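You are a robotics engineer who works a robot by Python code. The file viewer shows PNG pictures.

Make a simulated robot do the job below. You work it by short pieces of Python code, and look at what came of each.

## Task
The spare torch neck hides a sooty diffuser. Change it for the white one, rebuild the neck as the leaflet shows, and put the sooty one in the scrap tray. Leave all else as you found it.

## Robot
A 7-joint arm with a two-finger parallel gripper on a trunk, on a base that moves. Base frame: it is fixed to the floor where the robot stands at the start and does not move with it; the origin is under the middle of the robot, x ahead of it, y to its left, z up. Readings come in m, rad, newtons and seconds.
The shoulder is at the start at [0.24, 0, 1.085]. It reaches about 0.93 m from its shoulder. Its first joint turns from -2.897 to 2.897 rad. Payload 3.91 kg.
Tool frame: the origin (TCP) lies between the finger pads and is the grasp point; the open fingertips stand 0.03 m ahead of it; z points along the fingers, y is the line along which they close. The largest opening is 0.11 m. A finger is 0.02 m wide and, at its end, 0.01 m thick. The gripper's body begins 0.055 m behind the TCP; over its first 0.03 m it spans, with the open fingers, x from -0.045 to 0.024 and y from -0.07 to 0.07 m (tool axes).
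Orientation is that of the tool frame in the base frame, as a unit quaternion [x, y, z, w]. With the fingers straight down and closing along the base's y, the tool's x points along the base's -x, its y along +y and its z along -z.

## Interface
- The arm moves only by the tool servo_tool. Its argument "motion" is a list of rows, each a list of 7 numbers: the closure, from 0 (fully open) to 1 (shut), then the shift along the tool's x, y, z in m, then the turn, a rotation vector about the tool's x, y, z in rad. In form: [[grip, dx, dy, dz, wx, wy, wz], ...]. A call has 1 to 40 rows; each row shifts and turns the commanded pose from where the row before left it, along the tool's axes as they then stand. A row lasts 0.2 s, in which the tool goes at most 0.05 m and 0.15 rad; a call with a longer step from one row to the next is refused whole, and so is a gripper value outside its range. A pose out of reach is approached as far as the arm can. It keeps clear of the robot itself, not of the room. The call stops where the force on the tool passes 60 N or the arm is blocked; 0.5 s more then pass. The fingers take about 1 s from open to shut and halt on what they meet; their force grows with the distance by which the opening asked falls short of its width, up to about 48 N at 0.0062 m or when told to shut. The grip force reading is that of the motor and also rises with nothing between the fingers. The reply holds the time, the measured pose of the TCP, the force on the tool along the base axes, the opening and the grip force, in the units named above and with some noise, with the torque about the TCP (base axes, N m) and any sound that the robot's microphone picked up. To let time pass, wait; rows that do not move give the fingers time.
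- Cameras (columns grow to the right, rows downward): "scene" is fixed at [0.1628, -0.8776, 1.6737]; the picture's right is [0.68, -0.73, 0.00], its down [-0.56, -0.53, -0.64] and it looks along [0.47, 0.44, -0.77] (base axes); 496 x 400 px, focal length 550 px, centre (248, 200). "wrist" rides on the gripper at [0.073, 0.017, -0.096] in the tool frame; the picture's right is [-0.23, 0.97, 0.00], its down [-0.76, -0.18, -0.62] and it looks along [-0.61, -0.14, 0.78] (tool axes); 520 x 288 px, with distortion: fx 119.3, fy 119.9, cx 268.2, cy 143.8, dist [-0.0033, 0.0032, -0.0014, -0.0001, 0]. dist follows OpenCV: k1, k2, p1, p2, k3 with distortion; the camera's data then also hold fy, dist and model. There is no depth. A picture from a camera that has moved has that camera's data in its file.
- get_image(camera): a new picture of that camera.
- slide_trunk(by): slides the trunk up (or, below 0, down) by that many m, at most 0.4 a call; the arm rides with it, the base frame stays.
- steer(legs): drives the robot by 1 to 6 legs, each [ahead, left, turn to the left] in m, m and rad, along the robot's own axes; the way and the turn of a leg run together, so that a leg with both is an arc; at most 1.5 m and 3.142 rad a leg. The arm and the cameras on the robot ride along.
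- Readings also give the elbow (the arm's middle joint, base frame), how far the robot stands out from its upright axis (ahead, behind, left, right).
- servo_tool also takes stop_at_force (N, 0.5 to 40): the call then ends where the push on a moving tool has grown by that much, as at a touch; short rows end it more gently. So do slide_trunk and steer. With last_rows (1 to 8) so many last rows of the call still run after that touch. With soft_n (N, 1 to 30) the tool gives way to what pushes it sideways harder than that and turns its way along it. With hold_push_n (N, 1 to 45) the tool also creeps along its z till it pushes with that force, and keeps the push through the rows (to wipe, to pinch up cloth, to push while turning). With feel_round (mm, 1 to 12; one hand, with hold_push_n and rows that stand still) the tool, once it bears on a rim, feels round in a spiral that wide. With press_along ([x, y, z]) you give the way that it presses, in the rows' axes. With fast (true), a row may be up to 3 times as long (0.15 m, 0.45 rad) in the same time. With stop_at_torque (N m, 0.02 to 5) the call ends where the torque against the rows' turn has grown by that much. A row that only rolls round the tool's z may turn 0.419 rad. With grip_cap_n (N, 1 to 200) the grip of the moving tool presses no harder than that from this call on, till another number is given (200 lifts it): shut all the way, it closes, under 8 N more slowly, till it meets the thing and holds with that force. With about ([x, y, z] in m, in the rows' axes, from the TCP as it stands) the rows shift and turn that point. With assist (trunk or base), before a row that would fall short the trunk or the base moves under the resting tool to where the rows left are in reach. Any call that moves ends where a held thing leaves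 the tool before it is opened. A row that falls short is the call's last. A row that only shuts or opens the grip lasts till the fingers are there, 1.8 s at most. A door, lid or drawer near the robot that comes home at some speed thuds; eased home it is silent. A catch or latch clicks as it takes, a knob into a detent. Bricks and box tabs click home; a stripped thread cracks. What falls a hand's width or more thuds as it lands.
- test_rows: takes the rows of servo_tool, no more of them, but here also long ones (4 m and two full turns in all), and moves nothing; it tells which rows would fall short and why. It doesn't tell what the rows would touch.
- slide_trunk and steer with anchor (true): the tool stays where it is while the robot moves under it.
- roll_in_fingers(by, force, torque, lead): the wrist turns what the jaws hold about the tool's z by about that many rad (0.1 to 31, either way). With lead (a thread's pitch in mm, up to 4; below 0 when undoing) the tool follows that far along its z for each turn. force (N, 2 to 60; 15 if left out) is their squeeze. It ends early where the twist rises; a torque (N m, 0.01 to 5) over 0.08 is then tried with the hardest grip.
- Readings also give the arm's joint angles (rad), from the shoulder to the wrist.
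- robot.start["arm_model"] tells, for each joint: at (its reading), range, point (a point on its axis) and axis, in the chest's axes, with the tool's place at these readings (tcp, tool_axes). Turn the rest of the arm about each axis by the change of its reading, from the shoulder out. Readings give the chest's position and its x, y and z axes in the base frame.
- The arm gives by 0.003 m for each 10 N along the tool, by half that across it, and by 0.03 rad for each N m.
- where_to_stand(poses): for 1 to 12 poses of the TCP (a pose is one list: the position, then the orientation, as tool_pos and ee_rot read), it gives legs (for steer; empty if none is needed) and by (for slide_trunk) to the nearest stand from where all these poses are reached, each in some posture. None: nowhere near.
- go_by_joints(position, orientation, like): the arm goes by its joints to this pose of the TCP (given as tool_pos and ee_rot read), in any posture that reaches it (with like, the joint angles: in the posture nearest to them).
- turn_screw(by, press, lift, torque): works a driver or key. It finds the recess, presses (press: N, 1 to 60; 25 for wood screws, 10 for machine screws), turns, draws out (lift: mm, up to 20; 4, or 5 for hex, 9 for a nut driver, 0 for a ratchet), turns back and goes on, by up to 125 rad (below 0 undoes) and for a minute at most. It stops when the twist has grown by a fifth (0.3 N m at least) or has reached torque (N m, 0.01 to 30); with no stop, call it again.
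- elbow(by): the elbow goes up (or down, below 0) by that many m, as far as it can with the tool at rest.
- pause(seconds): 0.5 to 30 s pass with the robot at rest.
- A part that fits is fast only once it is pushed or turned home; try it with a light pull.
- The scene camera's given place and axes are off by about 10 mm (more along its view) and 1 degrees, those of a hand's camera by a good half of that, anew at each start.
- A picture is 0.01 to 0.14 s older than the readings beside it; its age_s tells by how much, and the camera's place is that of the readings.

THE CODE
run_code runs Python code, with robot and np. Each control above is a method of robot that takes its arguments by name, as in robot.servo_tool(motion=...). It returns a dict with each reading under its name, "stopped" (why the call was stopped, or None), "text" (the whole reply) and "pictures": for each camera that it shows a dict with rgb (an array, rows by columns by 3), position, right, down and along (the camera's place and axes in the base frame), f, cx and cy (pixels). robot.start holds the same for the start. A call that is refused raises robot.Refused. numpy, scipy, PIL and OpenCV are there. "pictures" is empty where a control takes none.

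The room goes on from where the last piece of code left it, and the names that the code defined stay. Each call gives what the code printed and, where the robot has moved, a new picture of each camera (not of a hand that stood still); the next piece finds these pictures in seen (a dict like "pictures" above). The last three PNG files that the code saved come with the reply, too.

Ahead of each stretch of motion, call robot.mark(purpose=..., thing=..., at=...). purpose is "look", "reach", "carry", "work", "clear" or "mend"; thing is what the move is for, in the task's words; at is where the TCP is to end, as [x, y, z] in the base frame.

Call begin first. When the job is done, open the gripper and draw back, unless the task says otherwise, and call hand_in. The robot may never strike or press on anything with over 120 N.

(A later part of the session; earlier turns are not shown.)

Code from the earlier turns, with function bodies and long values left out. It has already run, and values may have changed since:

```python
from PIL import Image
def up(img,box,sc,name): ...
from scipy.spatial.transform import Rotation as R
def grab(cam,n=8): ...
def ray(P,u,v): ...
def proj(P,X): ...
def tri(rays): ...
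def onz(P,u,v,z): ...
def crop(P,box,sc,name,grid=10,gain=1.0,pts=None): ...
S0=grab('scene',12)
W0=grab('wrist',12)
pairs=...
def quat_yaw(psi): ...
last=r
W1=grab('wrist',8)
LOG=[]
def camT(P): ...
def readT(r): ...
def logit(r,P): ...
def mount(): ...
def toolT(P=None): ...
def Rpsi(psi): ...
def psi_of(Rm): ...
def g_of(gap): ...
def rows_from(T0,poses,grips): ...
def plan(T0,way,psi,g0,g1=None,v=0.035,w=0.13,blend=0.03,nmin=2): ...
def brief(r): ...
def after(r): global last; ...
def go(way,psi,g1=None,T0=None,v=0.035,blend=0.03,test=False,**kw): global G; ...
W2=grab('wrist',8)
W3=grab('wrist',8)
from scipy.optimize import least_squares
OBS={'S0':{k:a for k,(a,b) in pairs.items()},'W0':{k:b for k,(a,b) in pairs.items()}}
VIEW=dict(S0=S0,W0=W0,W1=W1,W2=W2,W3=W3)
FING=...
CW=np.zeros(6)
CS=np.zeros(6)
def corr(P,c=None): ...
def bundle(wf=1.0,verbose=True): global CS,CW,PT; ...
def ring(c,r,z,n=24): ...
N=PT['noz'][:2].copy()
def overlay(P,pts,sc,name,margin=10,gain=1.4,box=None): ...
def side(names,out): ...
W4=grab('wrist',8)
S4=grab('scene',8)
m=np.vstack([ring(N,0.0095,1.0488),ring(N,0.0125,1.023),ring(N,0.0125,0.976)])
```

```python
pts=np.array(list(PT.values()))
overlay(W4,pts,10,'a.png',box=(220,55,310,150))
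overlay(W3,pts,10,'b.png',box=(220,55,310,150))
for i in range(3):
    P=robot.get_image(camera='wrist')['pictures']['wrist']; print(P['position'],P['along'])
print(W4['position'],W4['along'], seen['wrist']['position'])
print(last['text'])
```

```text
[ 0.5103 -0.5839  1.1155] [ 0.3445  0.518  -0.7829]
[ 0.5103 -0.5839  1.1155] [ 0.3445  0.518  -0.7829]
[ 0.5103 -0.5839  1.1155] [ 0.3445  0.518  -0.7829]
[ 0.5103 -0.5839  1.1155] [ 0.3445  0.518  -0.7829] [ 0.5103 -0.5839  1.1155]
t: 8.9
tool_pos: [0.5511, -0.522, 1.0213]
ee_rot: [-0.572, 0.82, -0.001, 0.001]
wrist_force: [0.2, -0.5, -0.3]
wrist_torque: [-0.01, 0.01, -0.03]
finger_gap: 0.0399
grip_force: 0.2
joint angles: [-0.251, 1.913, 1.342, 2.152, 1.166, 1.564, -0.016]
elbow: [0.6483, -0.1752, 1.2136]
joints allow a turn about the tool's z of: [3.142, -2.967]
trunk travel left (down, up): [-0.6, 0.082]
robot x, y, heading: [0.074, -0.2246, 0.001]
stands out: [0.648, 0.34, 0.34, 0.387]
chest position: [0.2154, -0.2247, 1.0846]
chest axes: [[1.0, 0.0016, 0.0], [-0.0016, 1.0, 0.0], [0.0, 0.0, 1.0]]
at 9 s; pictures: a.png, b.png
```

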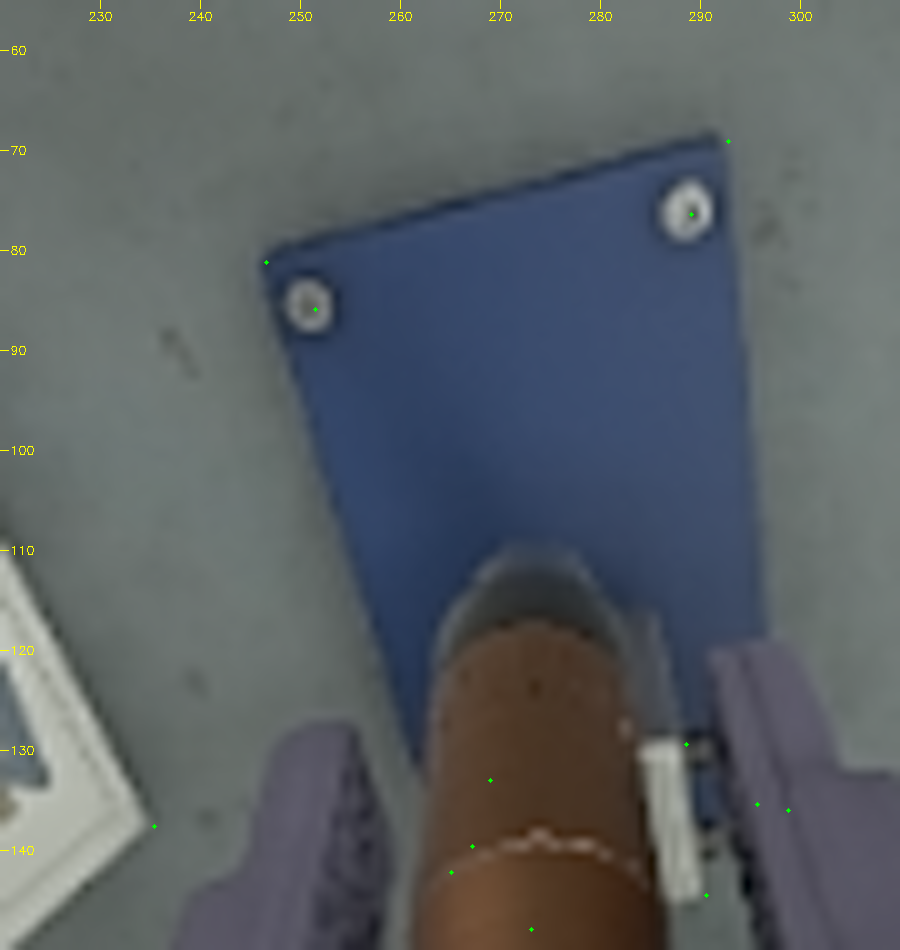

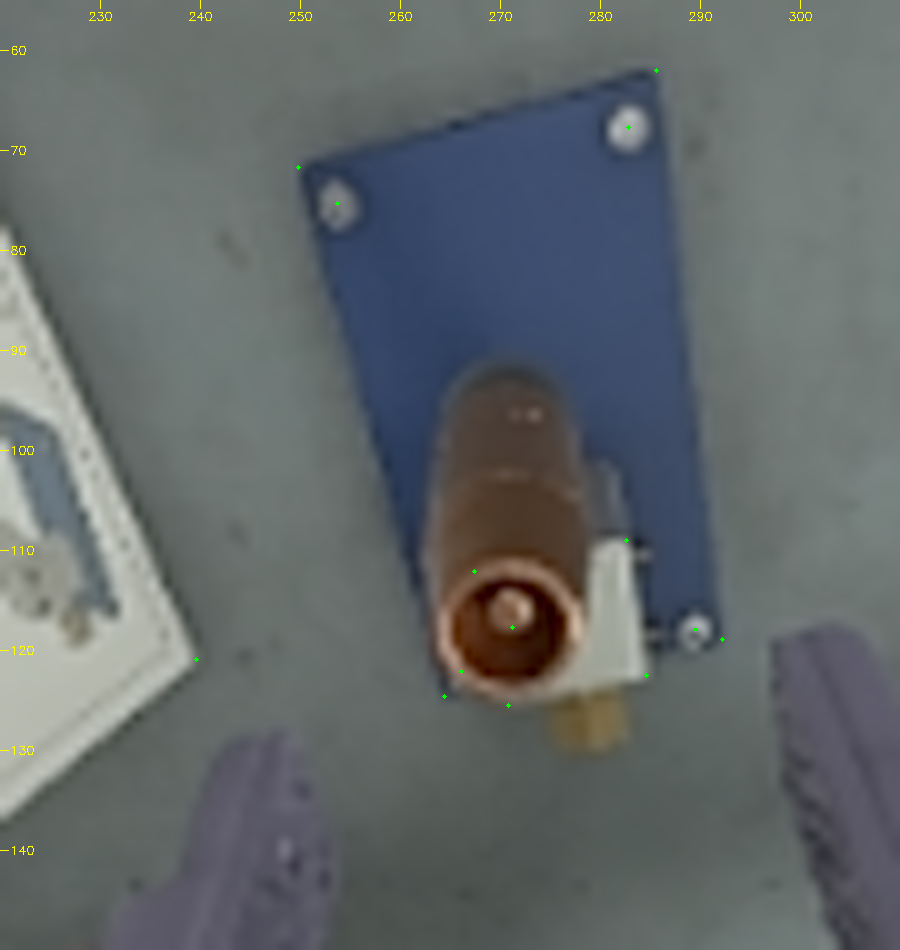

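```python
VIEW['W4']=W4
OBS['W4']=dict(boltB=(288.6,76.0),boltC=(250.9,85.5),plateB=(292.2,68.6),plateC=(245.9,80.6),blkB=(288.0,128.8),blkA=(290.0,144.7),L1=(234.6,137.4),noz=(274.6,169.7))
FING+= [('W4',(0.01,-0.01995,0.03),(255.0,126.8)),('W4',(-0.01,-0.01995,0.03),(259.3,139.8)),('W4',(0.01,0.01995,0.03),(290.6,119.8))]
DV={}
def pert(P,d):
    Q=dict(P); Rm=R.from_rotvec(d[3:]).as_matrix()
    Q['position']=P['position']+d[:3]
    for k in('right','down','along'): Q[k]=Rm@P[k]
    return Q
def bundle(wf=1.0,verbose=True):
    global CW,CS,PT,DV
    names=sorted({k for o in OBS.values() for k in o if sum(k in oo for oo in OBS.values())>=2})
    ws=[v for v in OBS if v[0]=='W']; nw=len(ws)
    X0=np.array([tri([ray(corr(VIEW[v]),*OBS[v][k]) for v in OBS if k in OBS[v]])[0] for k in names])
    Mi=np.linalg.inv(mount())
    def res(x,lab=False):
        out=[];L=[];D=x[12:12+6*nw].reshape(-1,6);X=x[12+6*nw:].reshape(-1,3)
        C={v:corr(VIEW[v],x[:6] if v[0]=='W' else x[6:12]) for v in VIEW}
        for v,o in OBS.items():
            ks=[k for k in o if k in names]
            Cv=pert(C[v],D[ws.index(v)]) if v in ws else C[v]
            e=proj(Cv,X[[names.index(k) for k in ks]])-np.array([o[k] for k in ks]); out+=list(e.ravel()/0.25); L+=[(v,k,ee) for k,ee in zip(ks,e)]
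        for v,p,uv in FING:
            Tt=camT(VIEW[v])@Mi; e=proj(C[v],Tt[:3,:3]@np.array(p)+Tt[:3,3])[0]-uv; out+=list(wf*e/0.6); L.append((v,p,e))
        out+=list(x[:3]/0.006)+list(x[3:6]/0.012)+list(x[6:9]/0.012)+list(x[9:12]/0.018)+list(D[:,:3].ravel()/0.0006)+list(D[:,3:].ravel()/0.0015)
        return L if lab else np.array(out)
    sol=least_squares(res,np.r_[CW,CS,np.zeros(6*nw),X0.ravel()],loss='soft_l1',x_scale=0.01)
    CW,CS=sol.x[:6],sol.x[6:12]; PT=dict(zip(names,sol.x[12+6*nw:].reshape(-1,3))); DV=dict(zip(ws,sol.x[12:12+6*nw].reshape(-1,6)))
    sd=np.sqrt(np.diag(np.linalg.inv(sol.jac.T@sol.jac)))
    if verbose:
        print('CW',CW,'sd',sd[:6]);print('CS',CS,'sd',sd[6:12])
        for v in ws: print(v,DV[v])
        for i,k in enumerate(names): print(k,PT[k],sd[12+6*nw+3*i:15+6*nw+3*i])
        L=res(sol.x,True); print('rms',np.sqrt(np.mean([e@e for _,_,e in L])))
        for v,k,e in L:
            if np.linalg.norm(e)>0.6 or not isinstance(k,str): print(v,k,np.round(e,2))
bundle()
def intool(v,X):
    Tt=toolT(VIEW[v]); Tt[:3,3]+=DV[v][:3]; return Tt[:3,:3].T@(X-Tt[:3,3])
print('nozzle top in tool',intool('W4',PT['noz']))
```

```text
CW [-0.0056 -0.0032  0.0034  0.007  -0.0046 -0.0193] sd [0.0005 0.0006 0.0009 0.0034 0.0024 0.0031]
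CS [ 0.0091  0.0019  0.0008  0.     -0.0048 -0.0128] sd [0.0031 0.0036 0.0044 0.0042 0.0034 0.0035]
W0 [ 0.0001  0.      0.0001 -0.0004  0.0002  0.0002]
W1 [ 0.0001  0.0001 -0.0003  0.0006 -0.0009 -0.0005]
W2 [-0.     -0.0002  0.0003  0.      0.0001  0.0003]
W3 [ 0.0001 -0.0005 -0.0004 -0.0004 -0.0002 -0.0004]
W4 [-0.0003  0.0006  0.0002 -0.0002  0.0002  0.0006]
L1 [ 0.6939 -0.4826  0.8492] [0.0013 0.001  0.0025]
L2 [ 0.5634 -0.8859  0.8468] [0.0021 0.0071 0.0056]
blkA [ 0.5624 -0.4341  0.9148] [0.0007 0.0007 0.0014]
blkB [ 0.5492 -0.4702  0.9156] [0.0007 0.0008 0.0016]
blkC [ 0.5975 -0.4469  0.9161] [0.0009 0.0008 0.0016]
blkD [ 0.5845 -0.4833  0.9171] [0.001  0.0009 0.002 ]
boltA [ 0.5516 -0.4128  0.8624] [0.0009 0.0008 0.0017]
boltB [ 0.5073 -0.5373  0.8606] [0.0008 0.0009 0.0017]
boltC [ 0.5758 -0.5619  0.8606] [0.0009 0.0009 0.0021]
boltD [ 0.6204 -0.4371  0.8589] [0.0011 0.0009 0.0024]
hA [ 0.453  -0.6189  0.8579] [0.001  0.0012 0.0018]
hB [ 0.5091 -0.6394  0.858 ] [0.0009 0.0012 0.0018]
hC [ 0.3903 -0.7965  0.8604] [0.0015 0.0047 0.0042]
hD [ 0.4455 -0.8162  0.8594] [0.0014 0.0051 0.0044]
hole2 [ 0.4422 -0.7386  0.8579] [0.0012 0.0017 0.002 ]
noz [ 0.5522 -0.5203  1.0476] [0.0006 0.0006 0.0009]
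peg [ 0.4728 -0.6528  0.8661] [0.001  0.0013 0.0018]
plateA [ 0.5465 -0.4014  0.8551] [0.0009 0.0008 0.0017]
plateB [ 0.4961 -0.5429  0.8534] [0.0008 0.0009 0.0017]
plateC [ 0.5803 -0.5732  0.854 ] [0.0009 0.0009 0.0022]
plateD [ 0.6312 -0.4315  0.8554] [0.002  0.001  0.0051]
white [ 0.4545 -0.6765  0.8787] [0.001  0.0014 0.0018]
rms 0.28917976760206476
S0 blkA [-0.77 -0.12]
S0 blkB [-0.23  0.88]
W0 plateB [-0.08 -0.71]
W0 blkB [-0.79  0.09]
W1 blkC [-0.58 -0.24]
W0 (0.01, -0.055, 0.03) [-0.04 -0.41]
W0 (-0.01, -0.055, 0.03) [-0.05  0.75]
W0 (0.01, 0.055, 0.03) [0.33 0.19]
W0 (-0.01, 0.055, 0.03) [-0.4  -0.02]
W3 (0.01, -0.02745, 0.03) [-0.16 -0.16]
W3 (-0.01, -0.02745, 0.03) [0.06 0.46]
W3 (0.01, 0.02745, 0.03) [-0.27 -0.12]
W4 (0.01, -0.01995, 0.03) [ 0.32 -0.53]
W4 (-0.01, -0.01995, 0.03) [0.48 0.18]
W4 (0.01, 0.01995, 0.03) [-0.71 -0.12]
nozzle top in tool [-0.0014 -0.0009 -0.0275]
at 9 s; pictures: none, as the robot has not moved
```

```python
r=robot.servo_tool(motion=[[g_of(0.03),-0.0012,-0.0007,0,0,0,0],[1,0,0,0,0,0,0],[1,0,0,0,0,0,0],[1,0,0,0,0,0,0]],grip_cap_n=35); G=1.0
after(r); W5=grab('wrist',6)
crop(W5,(235,105,320,200),10,'a.png',gain=1.4)
```

```text
t 10.7 pos [0.5529, -0.5194, 1.0204] F [0.1, 0.4, 0.2] Tq [0.0, 0.0, 0.04] gap 0.0257 gf 28.1 stopped None
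    mean force: [0.41, 0.32, 0.07] | joint angles: [-0.257, 1.911, 1.34, 2.152, 1.164, 1.566, -0.01] | elbow: [0.6496, -0.1717, 1.2127] | joints allow a turn about the tool's z of: [3.142, -2.967]
    tool [ 0.5522 -0.5204  1.02  ] psi 69.88 z [ 0.0024 -0.0018 -1.    ]
at 11 s; pictures: scene, wrist, a.png
```

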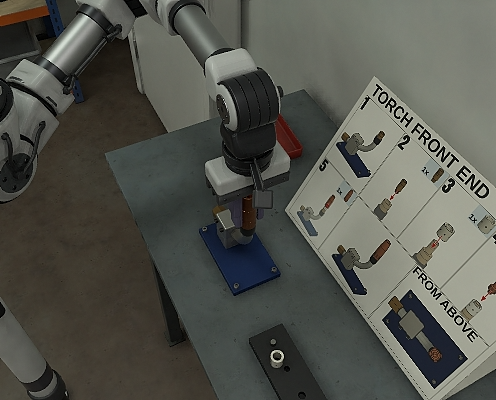

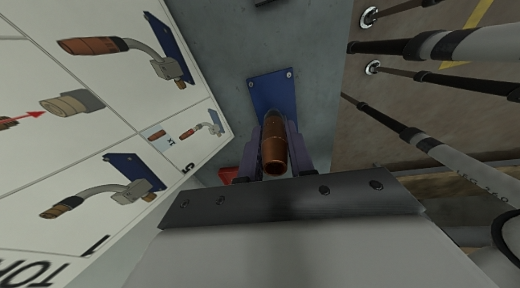

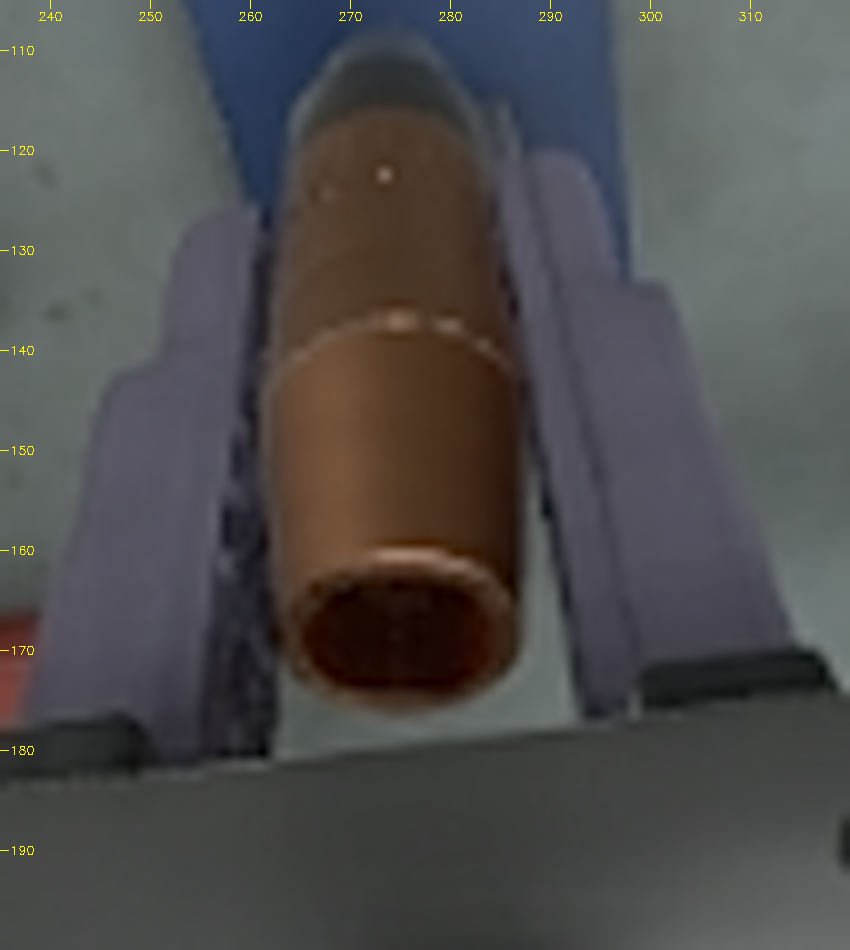

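```python
TN=toolT(); 
robot.mark(purpose="work",thing="nozzle: pull it off the neck",at=[N[0],N[1],1.032])
r=robot.servo_tool(motion=[[1,0,0,-0.002,0,0,0]]*6,stop_at_force=16)
after(r); W6=grab('wrist',6); S6=grab('scene',6)
crop(W6,(235,95,320,200),9,'t0.png',gain=1.4); crop(S6,(215,160,285,250),10,'t1.png',gain=1.5); side(['t0.png','t1.png'],'a.png')
```

```text
t 12.1 pos [0.552, -0.5205, 1.0298] F [0.6, -0.4, -2.6] Tq [-0.08, -0.03, 0.03] gap 0.0257 gf 28.2 stopped None
    joint angles: [-0.258, 1.922, 1.321, 2.142, 1.145, 1.58, -0.007] | elbow: [0.6478, -0.173, 1.2147] | joints allow a turn about the tool's z of: [3.142, -2.967]
    tool [ 0.5514 -0.5205  1.0296] psi 69.91 z [-0.0007 -0.0012 -1.    ]
at 12 s; pictures: scene, wrist, a.png
```

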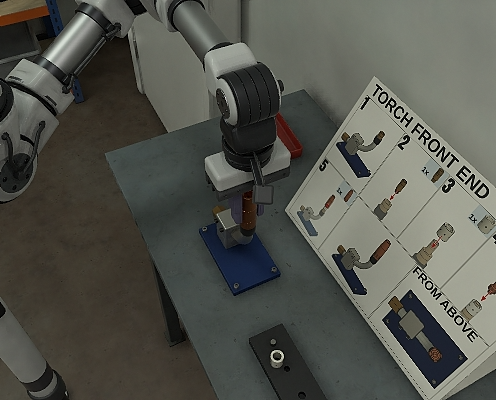

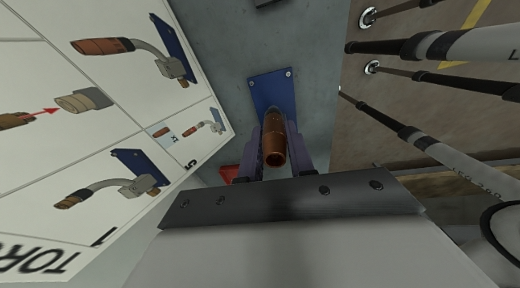

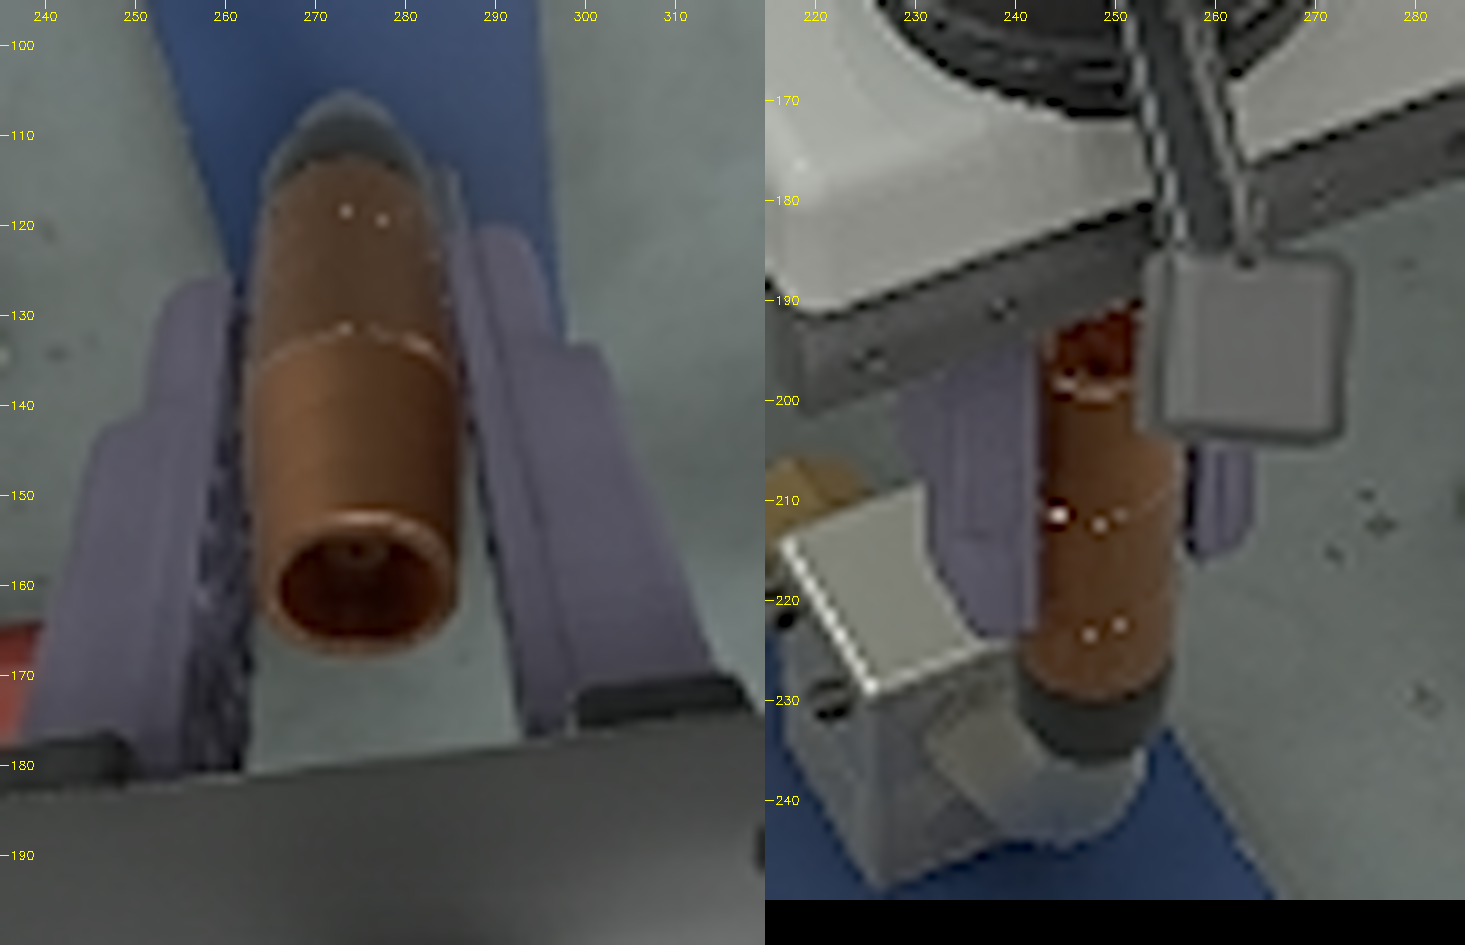

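```python
robot.mark(purpose="work",thing="nozzle: loosen it",at=[N[0],N[1],1.030])
r=robot.servo_tool(motion=[[1,0,0,0,0,0,0]]*4,grip_cap_n=200); after(r)
r=robot.servo_tool(motion=[[1,0,0,0,0,0,-0.08]]*6,stop_at_torque=0.8); after(r)
W7=grab('wrist',6); S7=grab('scene',6)
crop(W7,(235,95,320,200),9,'t0.png',gain=1.4); crop(S7,(215,160,285,250),10,'t1.png',gain=1.5); side(['t0.png','t1.png'],'a.png')
```

```text
t 13.0 pos [0.552, -0.5205, 1.0298] F [-0.6, -0.8, -5.5] Tq [-0.03, -0.01, -0.03] gap 0.0255 gf 47.0 stopped None
    mean force: [-0.73, -0.55, -4.46] | joint angles: [-0.258, 1.922, 1.321, 2.142, 1.145, 1.58, -0.007] | elbow: [0.6478, -0.173, 1.2147] | joints allow a turn about the tool's z of: [3.142, -2.967]
    tool [ 0.5515 -0.5205  1.0296] psi 69.91 z [-0.0008 -0.0014 -1.    ]
t 15.5 pos [0.5508, -0.5204, 1.0337] F [-1.4, 1.7, -0.7] Tq [0.07, 0.07, 0.03] gap 0.0255 gf 45.8 stopped None
    joint angles: [-0.257, 1.939, 1.325, 2.131, 1.127, 1.574, -0.483] | elbow: [0.6457, -0.1725, 1.2231] | joints allow a turn about the tool's z of: [3.491, -2.618] | heard: pop
    tool [ 0.5517 -0.5194  1.0329] psi -262.20 z [-0.0014  0.0026 -1.    ]
at 16 s; pictures: scene, wrist, a.png
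```

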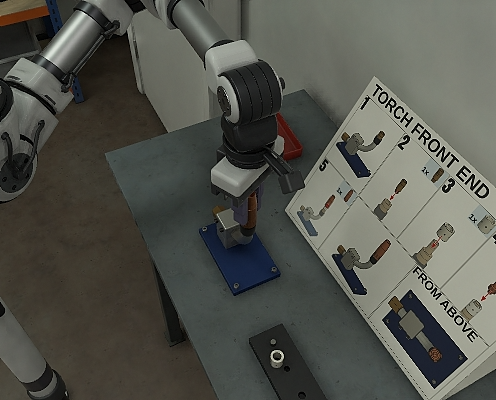

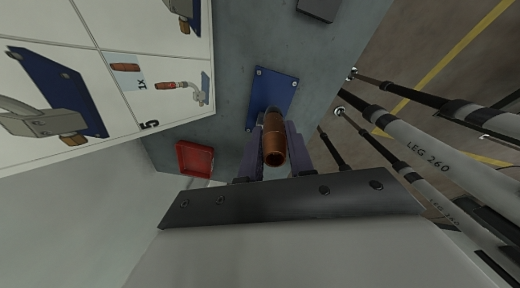

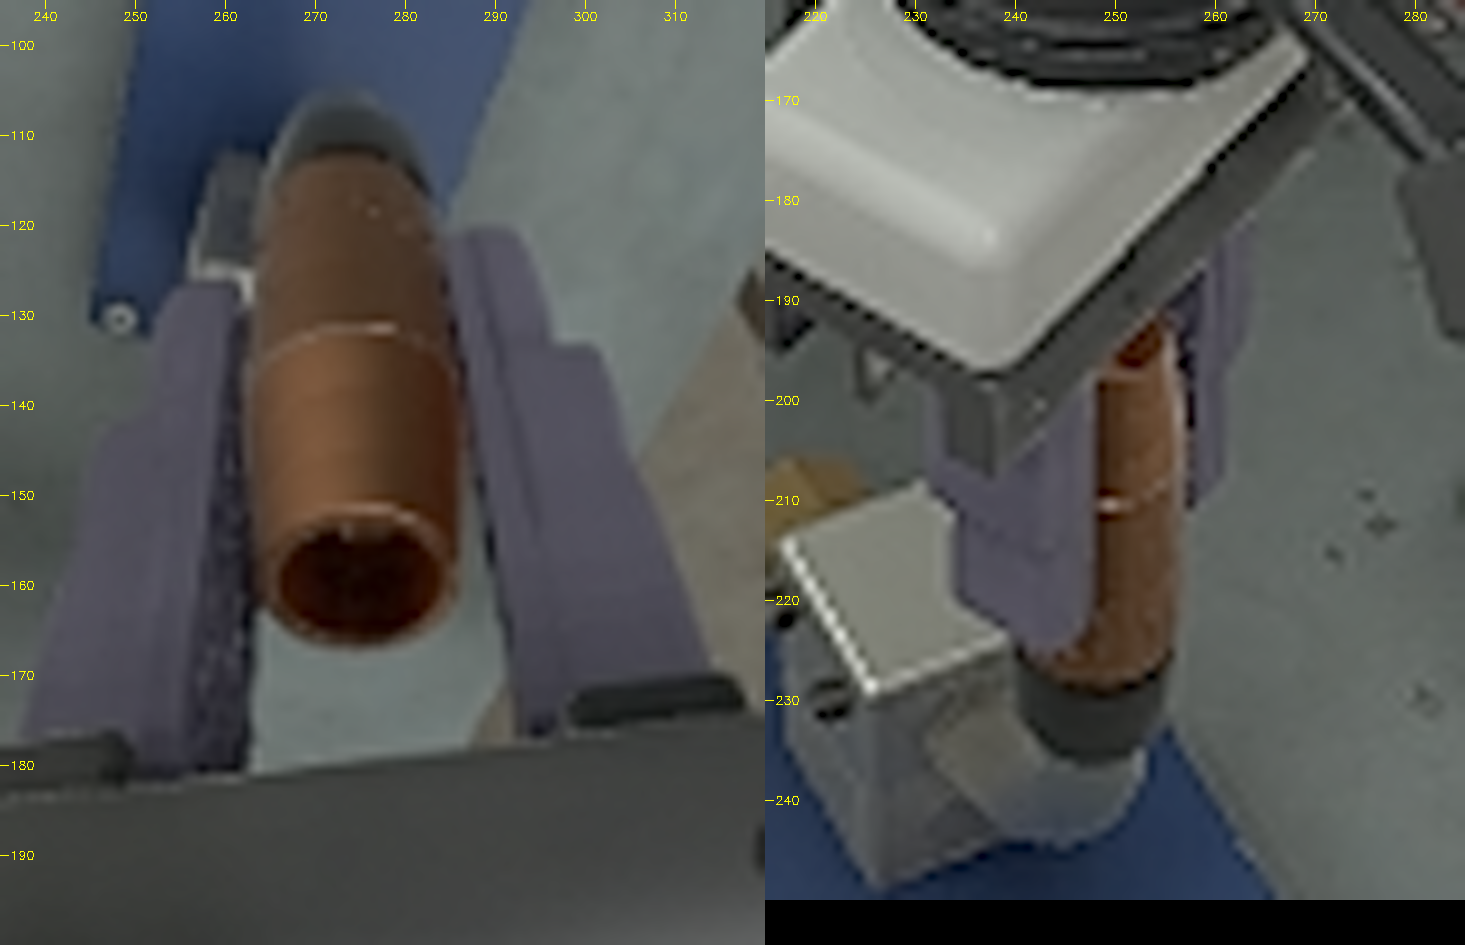

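```python
def psi_of(Rm): return (np.degrees(np.arctan2(Rm[1,1],Rm[0,1]))-90+180)%360-180
T0=toolT(); print(psi_of(T0[:3,:3]))
robot.mark(purpose="work",thing="nozzle: draw it off the neck",at=[0.5518,-0.5200,1.12])
go([[0.5517,-0.5198,1.065]],97.8,v=0.005,stop_at_force=15)
if last['stopped'] is None:
    go([[0.5517,-0.5198,1.122]],92,v=0.015)
W8=grab('wrist',8); S8=grab('scene',12)
crop(W8,(235,85,320,190),9,'t0.png',gain=1.4); crop(S8,(215,160,285,250),10,'t1.png',gain=1.5); side(['t0.png','t1.png'],'a.png')
```

```text
97.80465278126564
t 17.7 pos [0.5516, -0.5193, 1.0655] F [0.1, -0.3, -0.6] Tq [0.02, 0.02, 0.02] gap 0.0254 gf 45.4 stopped None
    joint angles: [-0.265, 1.972, 1.258, 2.096, 1.075, 1.616, -0.466] | elbow: [0.6393, -0.1693, 1.2344] | joints allow a turn about the tool's z of: [3.491, -2.618]
    tool [ 0.5528 -0.5201  1.0657] psi 97.64 z [ 0.0054 -0.0044 -1.    ]
t 19.3 pos [0.5523, -0.519, 1.1218] F [0.4, 0.1, -1.0] Tq [-0.03, 0.01, -0.04] gap 0.0254 gf 45.9 stopped None
    joint angles: [-0.258, 2.012, 1.154, 2.002, 0.991, 1.723, -0.342] | elbow: [0.6306, -0.1716, 1.2534] | joints allow a turn about the tool's z of: [3.491, -2.618]
    tool [ 0.5519 -0.5189  1.1215] psi 91.82 z [-0.0001 -0.0037 -1.    ]
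at 19 s; pictures: scene, wrist, a.png
```

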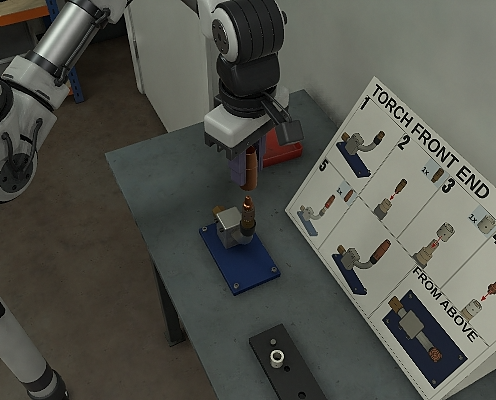

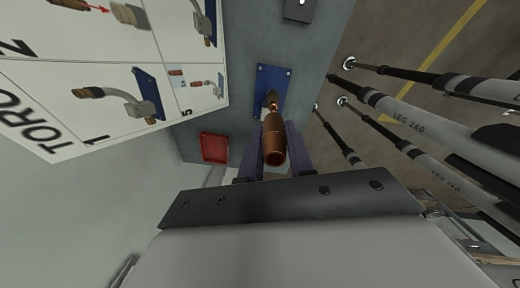

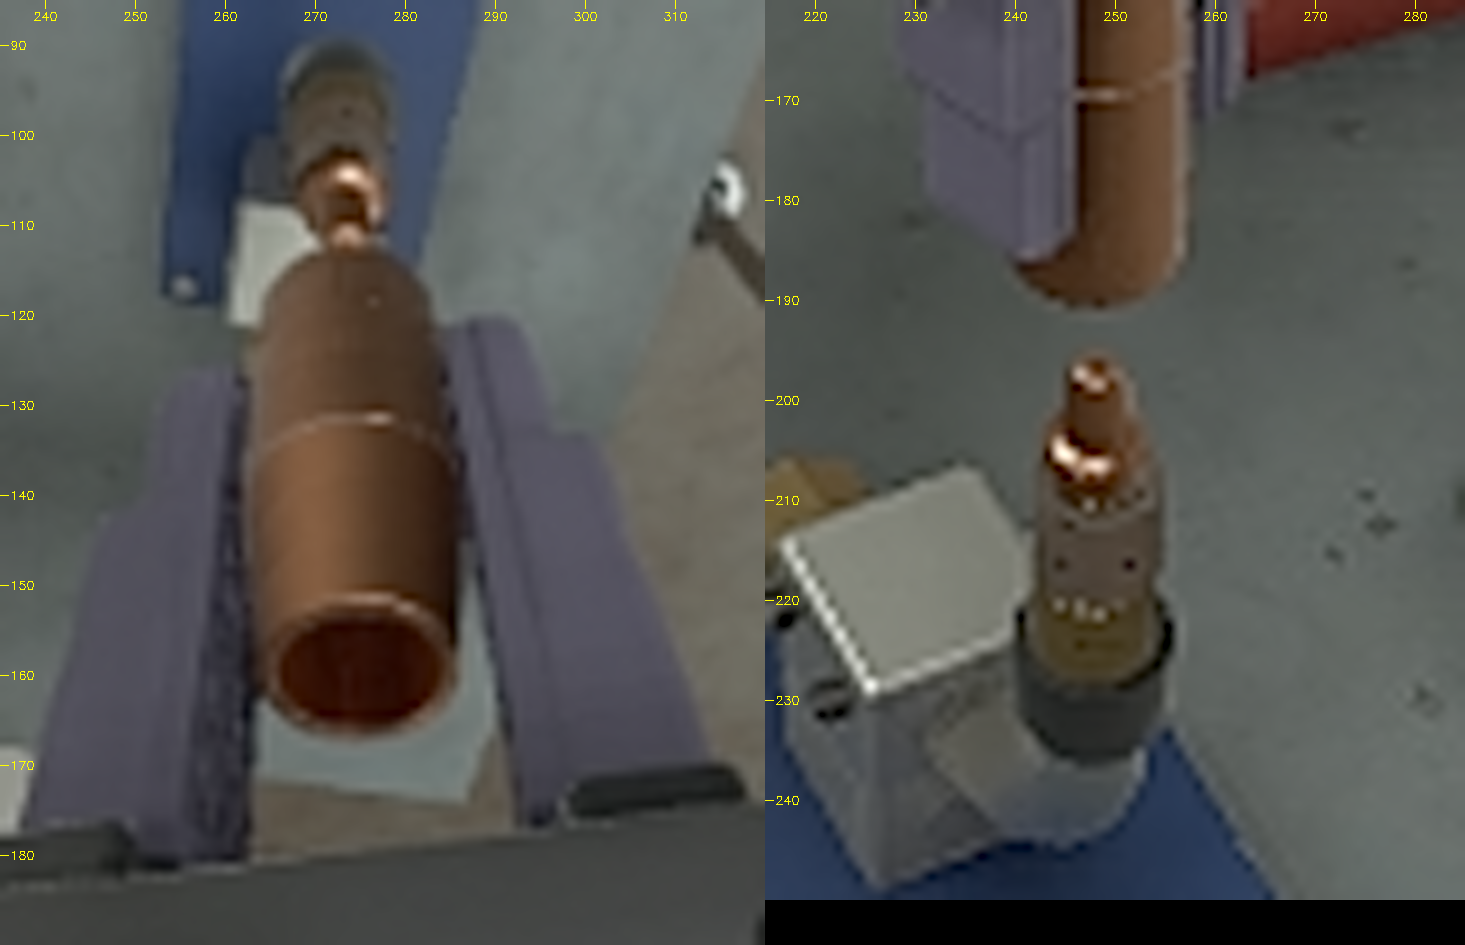

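```python
NP=np.array([0.4275,-0.780])
way=[[0.525,-0.578,1.122],[NP[0]+0.005,NP[1]+0.012,1.01],[NP[0],NP[1],0.945]]
go(way,75,test=True)
robot.mark(purpose="carry",thing="nozzle: park it on the parts holder",at=[NP[0],NP[1],0.9126])
go(way,75,blend=0.04)
W9=grab('wrist',8); S9=grab('scene',12)
crop(W9,(215,50,335,190),8,'a.png',gain=1.5); crop(S9,(225,180,275,250),14,'b.png',gain=1.6)
```

```text
every row is in reach
t 22.3 pos [0.4276, -0.7796, 0.9453] F [-0.1, -0.3, -1.4] Tq [0.02, -0.03, 0.03] gap 0.0254 gf 45.4 stopped None
    joint angles: [0.613, 1.791, 1.639, 1.51, 1.34, 1.524, -0.278] | elbow: [0.5808, -0.4554, 1.1608] | joints allow a turn about the tool's z of: [3.142, -2.793]
    tool [ 0.4282 -0.7804  0.9452] psi 75.15 z [-0.0005  0.0055 -1.    ]
at 22 s; pictures: scene, wrist, a.png, b.png
```

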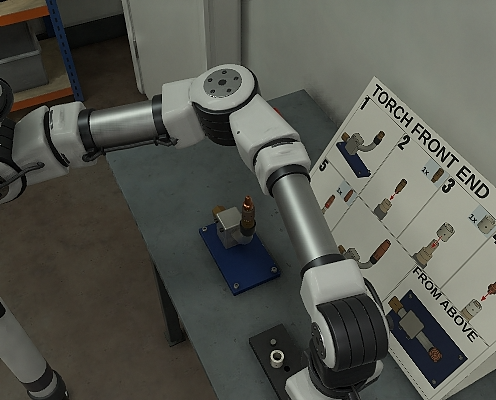

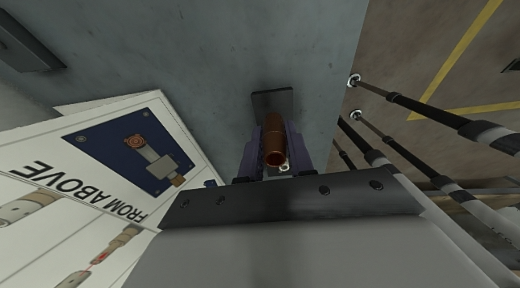

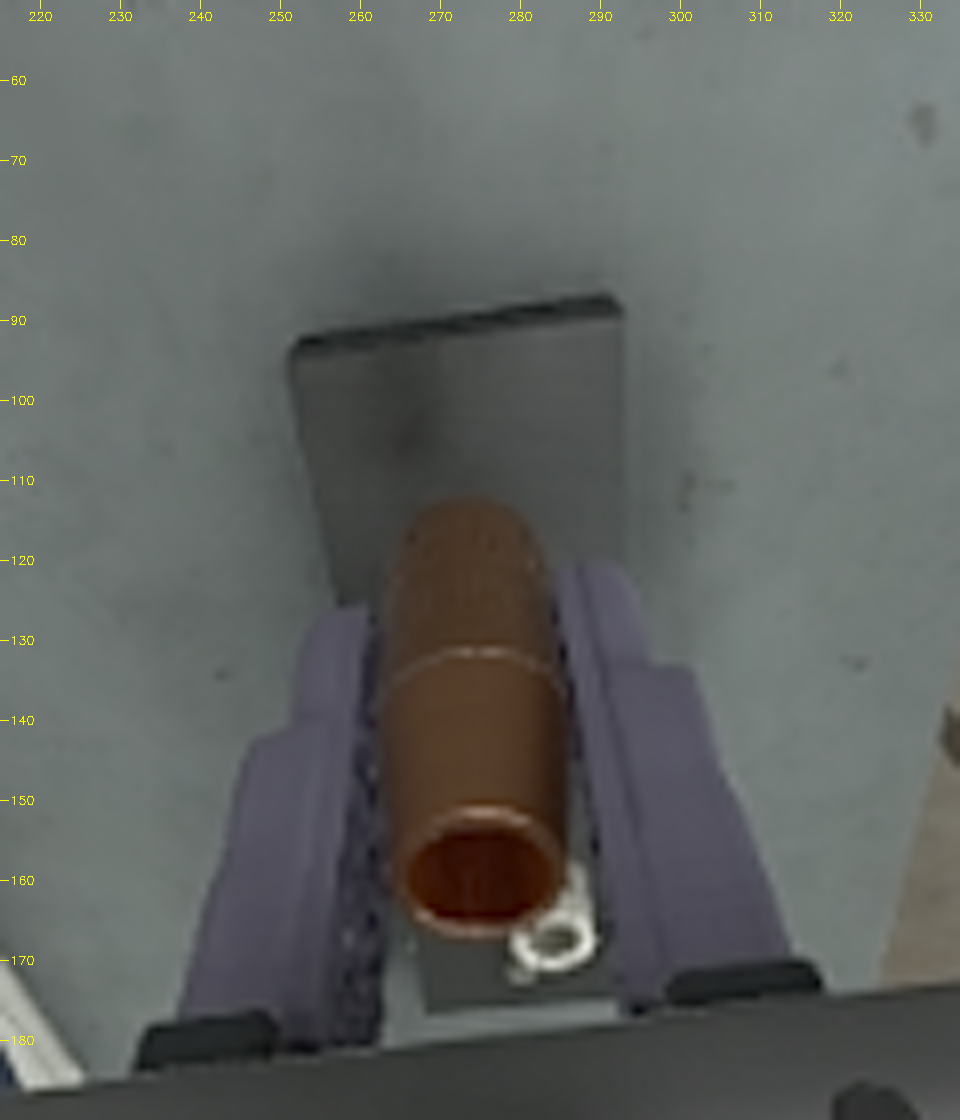

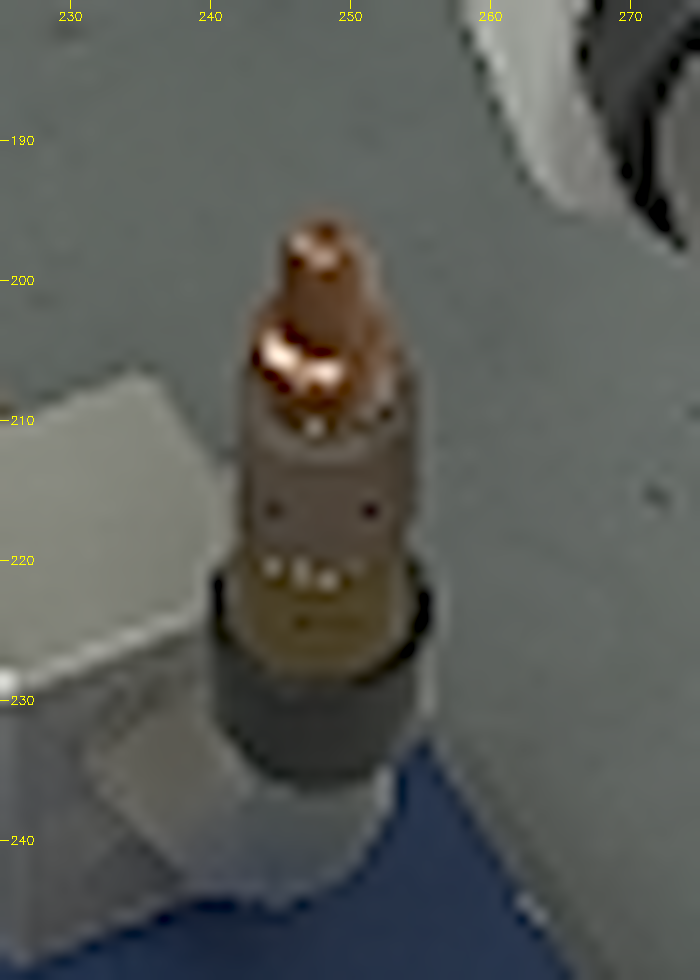

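```python
r=robot.elbow(by=0.07); after(r)
go([[NP[0],NP[1],0.905]],75,v=0.005,stop_at_force=3)
W10=grab('wrist',8)
crop(W10,(215,70,335,190),8,'a.png',gain=1.5)
```

```text
t 23.2 pos [0.4277, -0.7792, 0.9457] F [-0.3, -0.1, -0.8] Tq [-0.01, -0.01, -0.02] gap 0.0254 gf 46.2 stopped None
    joint angles: [0.649, 1.991, 1.864, 1.511, 1.115, 1.333, -0.209] | elbow: [0.5623, -0.4533, 1.221]
    tool [ 0.4282 -0.78    0.9441] psi 75.28 z [-0.003   0.0051 -1.    ]
t 25.6 pos [0.4268, -0.78, 0.9162] F [0.5, -0.4, 0.6] Tq [0.0, 0.01, 0.02] gap 0.0254 gf 46.0 stopped stopped in row 9: the force on the tool changed by as much as was asked; the commanded pose now lies on the row's line, as far along as the tool got
    joint angles: [0.639, 1.908, 1.845, 1.536, 1.213, 1.319, -0.243] | elbow: [0.5695, -0.4564, 1.1966] | joints allow a turn about the tool's z of: [3.316, -2.793] | stopped in row 9: the force on the tool changed by as much as was asked; the commanded pose now lies on the row's line, as far along as the tool got
    tool [ 0.4264 -0.7793  0.9149] psi 74.67 z [-0.0019 -0.0046 -1.    ]
at 26 s; pictures: scene, wrist, a.png
```

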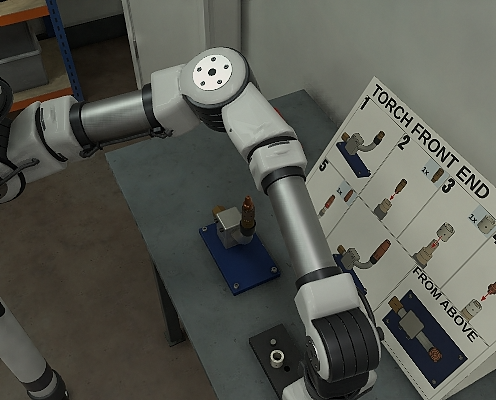

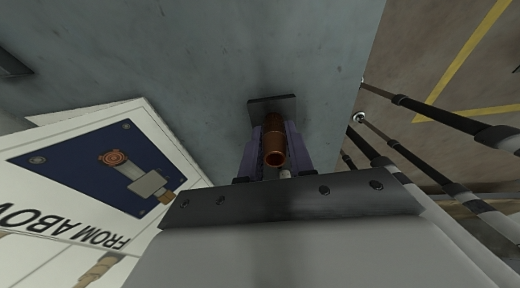

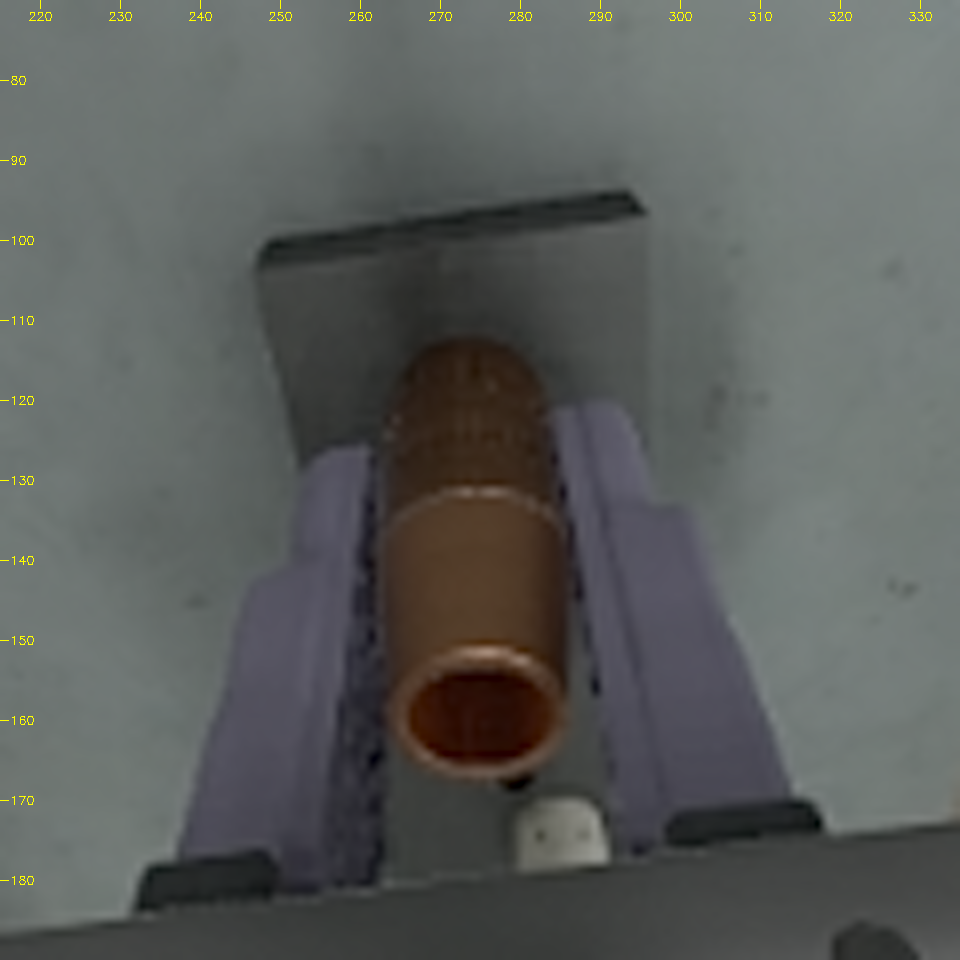

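```python
TP=toolT(); NOZ_PARK=TP.copy()
robot.mark(purpose="clear",thing="nozzle",at=[0.445,-0.735,0.99])
r=robot.servo_tool(motion=[[g_of(0.036),0,0,0,0,0,0]]); G=g_of(0.036); after(r)
go([[TP[0,3],TP[1,3],0.975],[0.445,-0.735,0.99]],72,v=0.025,blend=0.02)
W11=grab('wrist',8); S11=grab('scene',8)
crop(W11,(225,55,325,165),10,'a.png',gain=1.5)
```

```text
t 26.4 pos [0.4269, -0.7799, 0.9161] F [-0.6, -1.1, -0.8] Tq [0.02, -0.04, 0.02] gap 0.0358 gf 0.2 stopped None
    mean force: [-0.11, 0.02, 0.19] | joint angles: [0.639, 1.908, 1.845, 1.536, 1.213, 1.319, -0.243] | elbow: [0.5695, -0.4564, 1.1966] | joints allow a turn about the tool's z of: [3.316, -2.793]
    tool [ 0.4265 -0.7793  0.9148] psi 74.67 z [-0.0021 -0.0044 -1.    ]
t 28.1 pos [0.4423, -0.7353, 0.99] F [-0.7, 0.1, -0.5] Tq [-0.02, -0.02, -0.01] gap 0.0358 gf 0.0 stopped None
    joint angles: [0.475, 1.929, 1.621, 1.656, 1.213, 1.492, -0.229] | elbow: [0.5974, -0.4116, 1.2104] | joints allow a turn about the tool's z of: [3.142, -2.793]
    tool [ 0.4428 -0.7343  0.9903] psi 72.43 z [-0.004   0.0019 -1.    ]
at 28 s; pictures: scene, wrist, a.png
```

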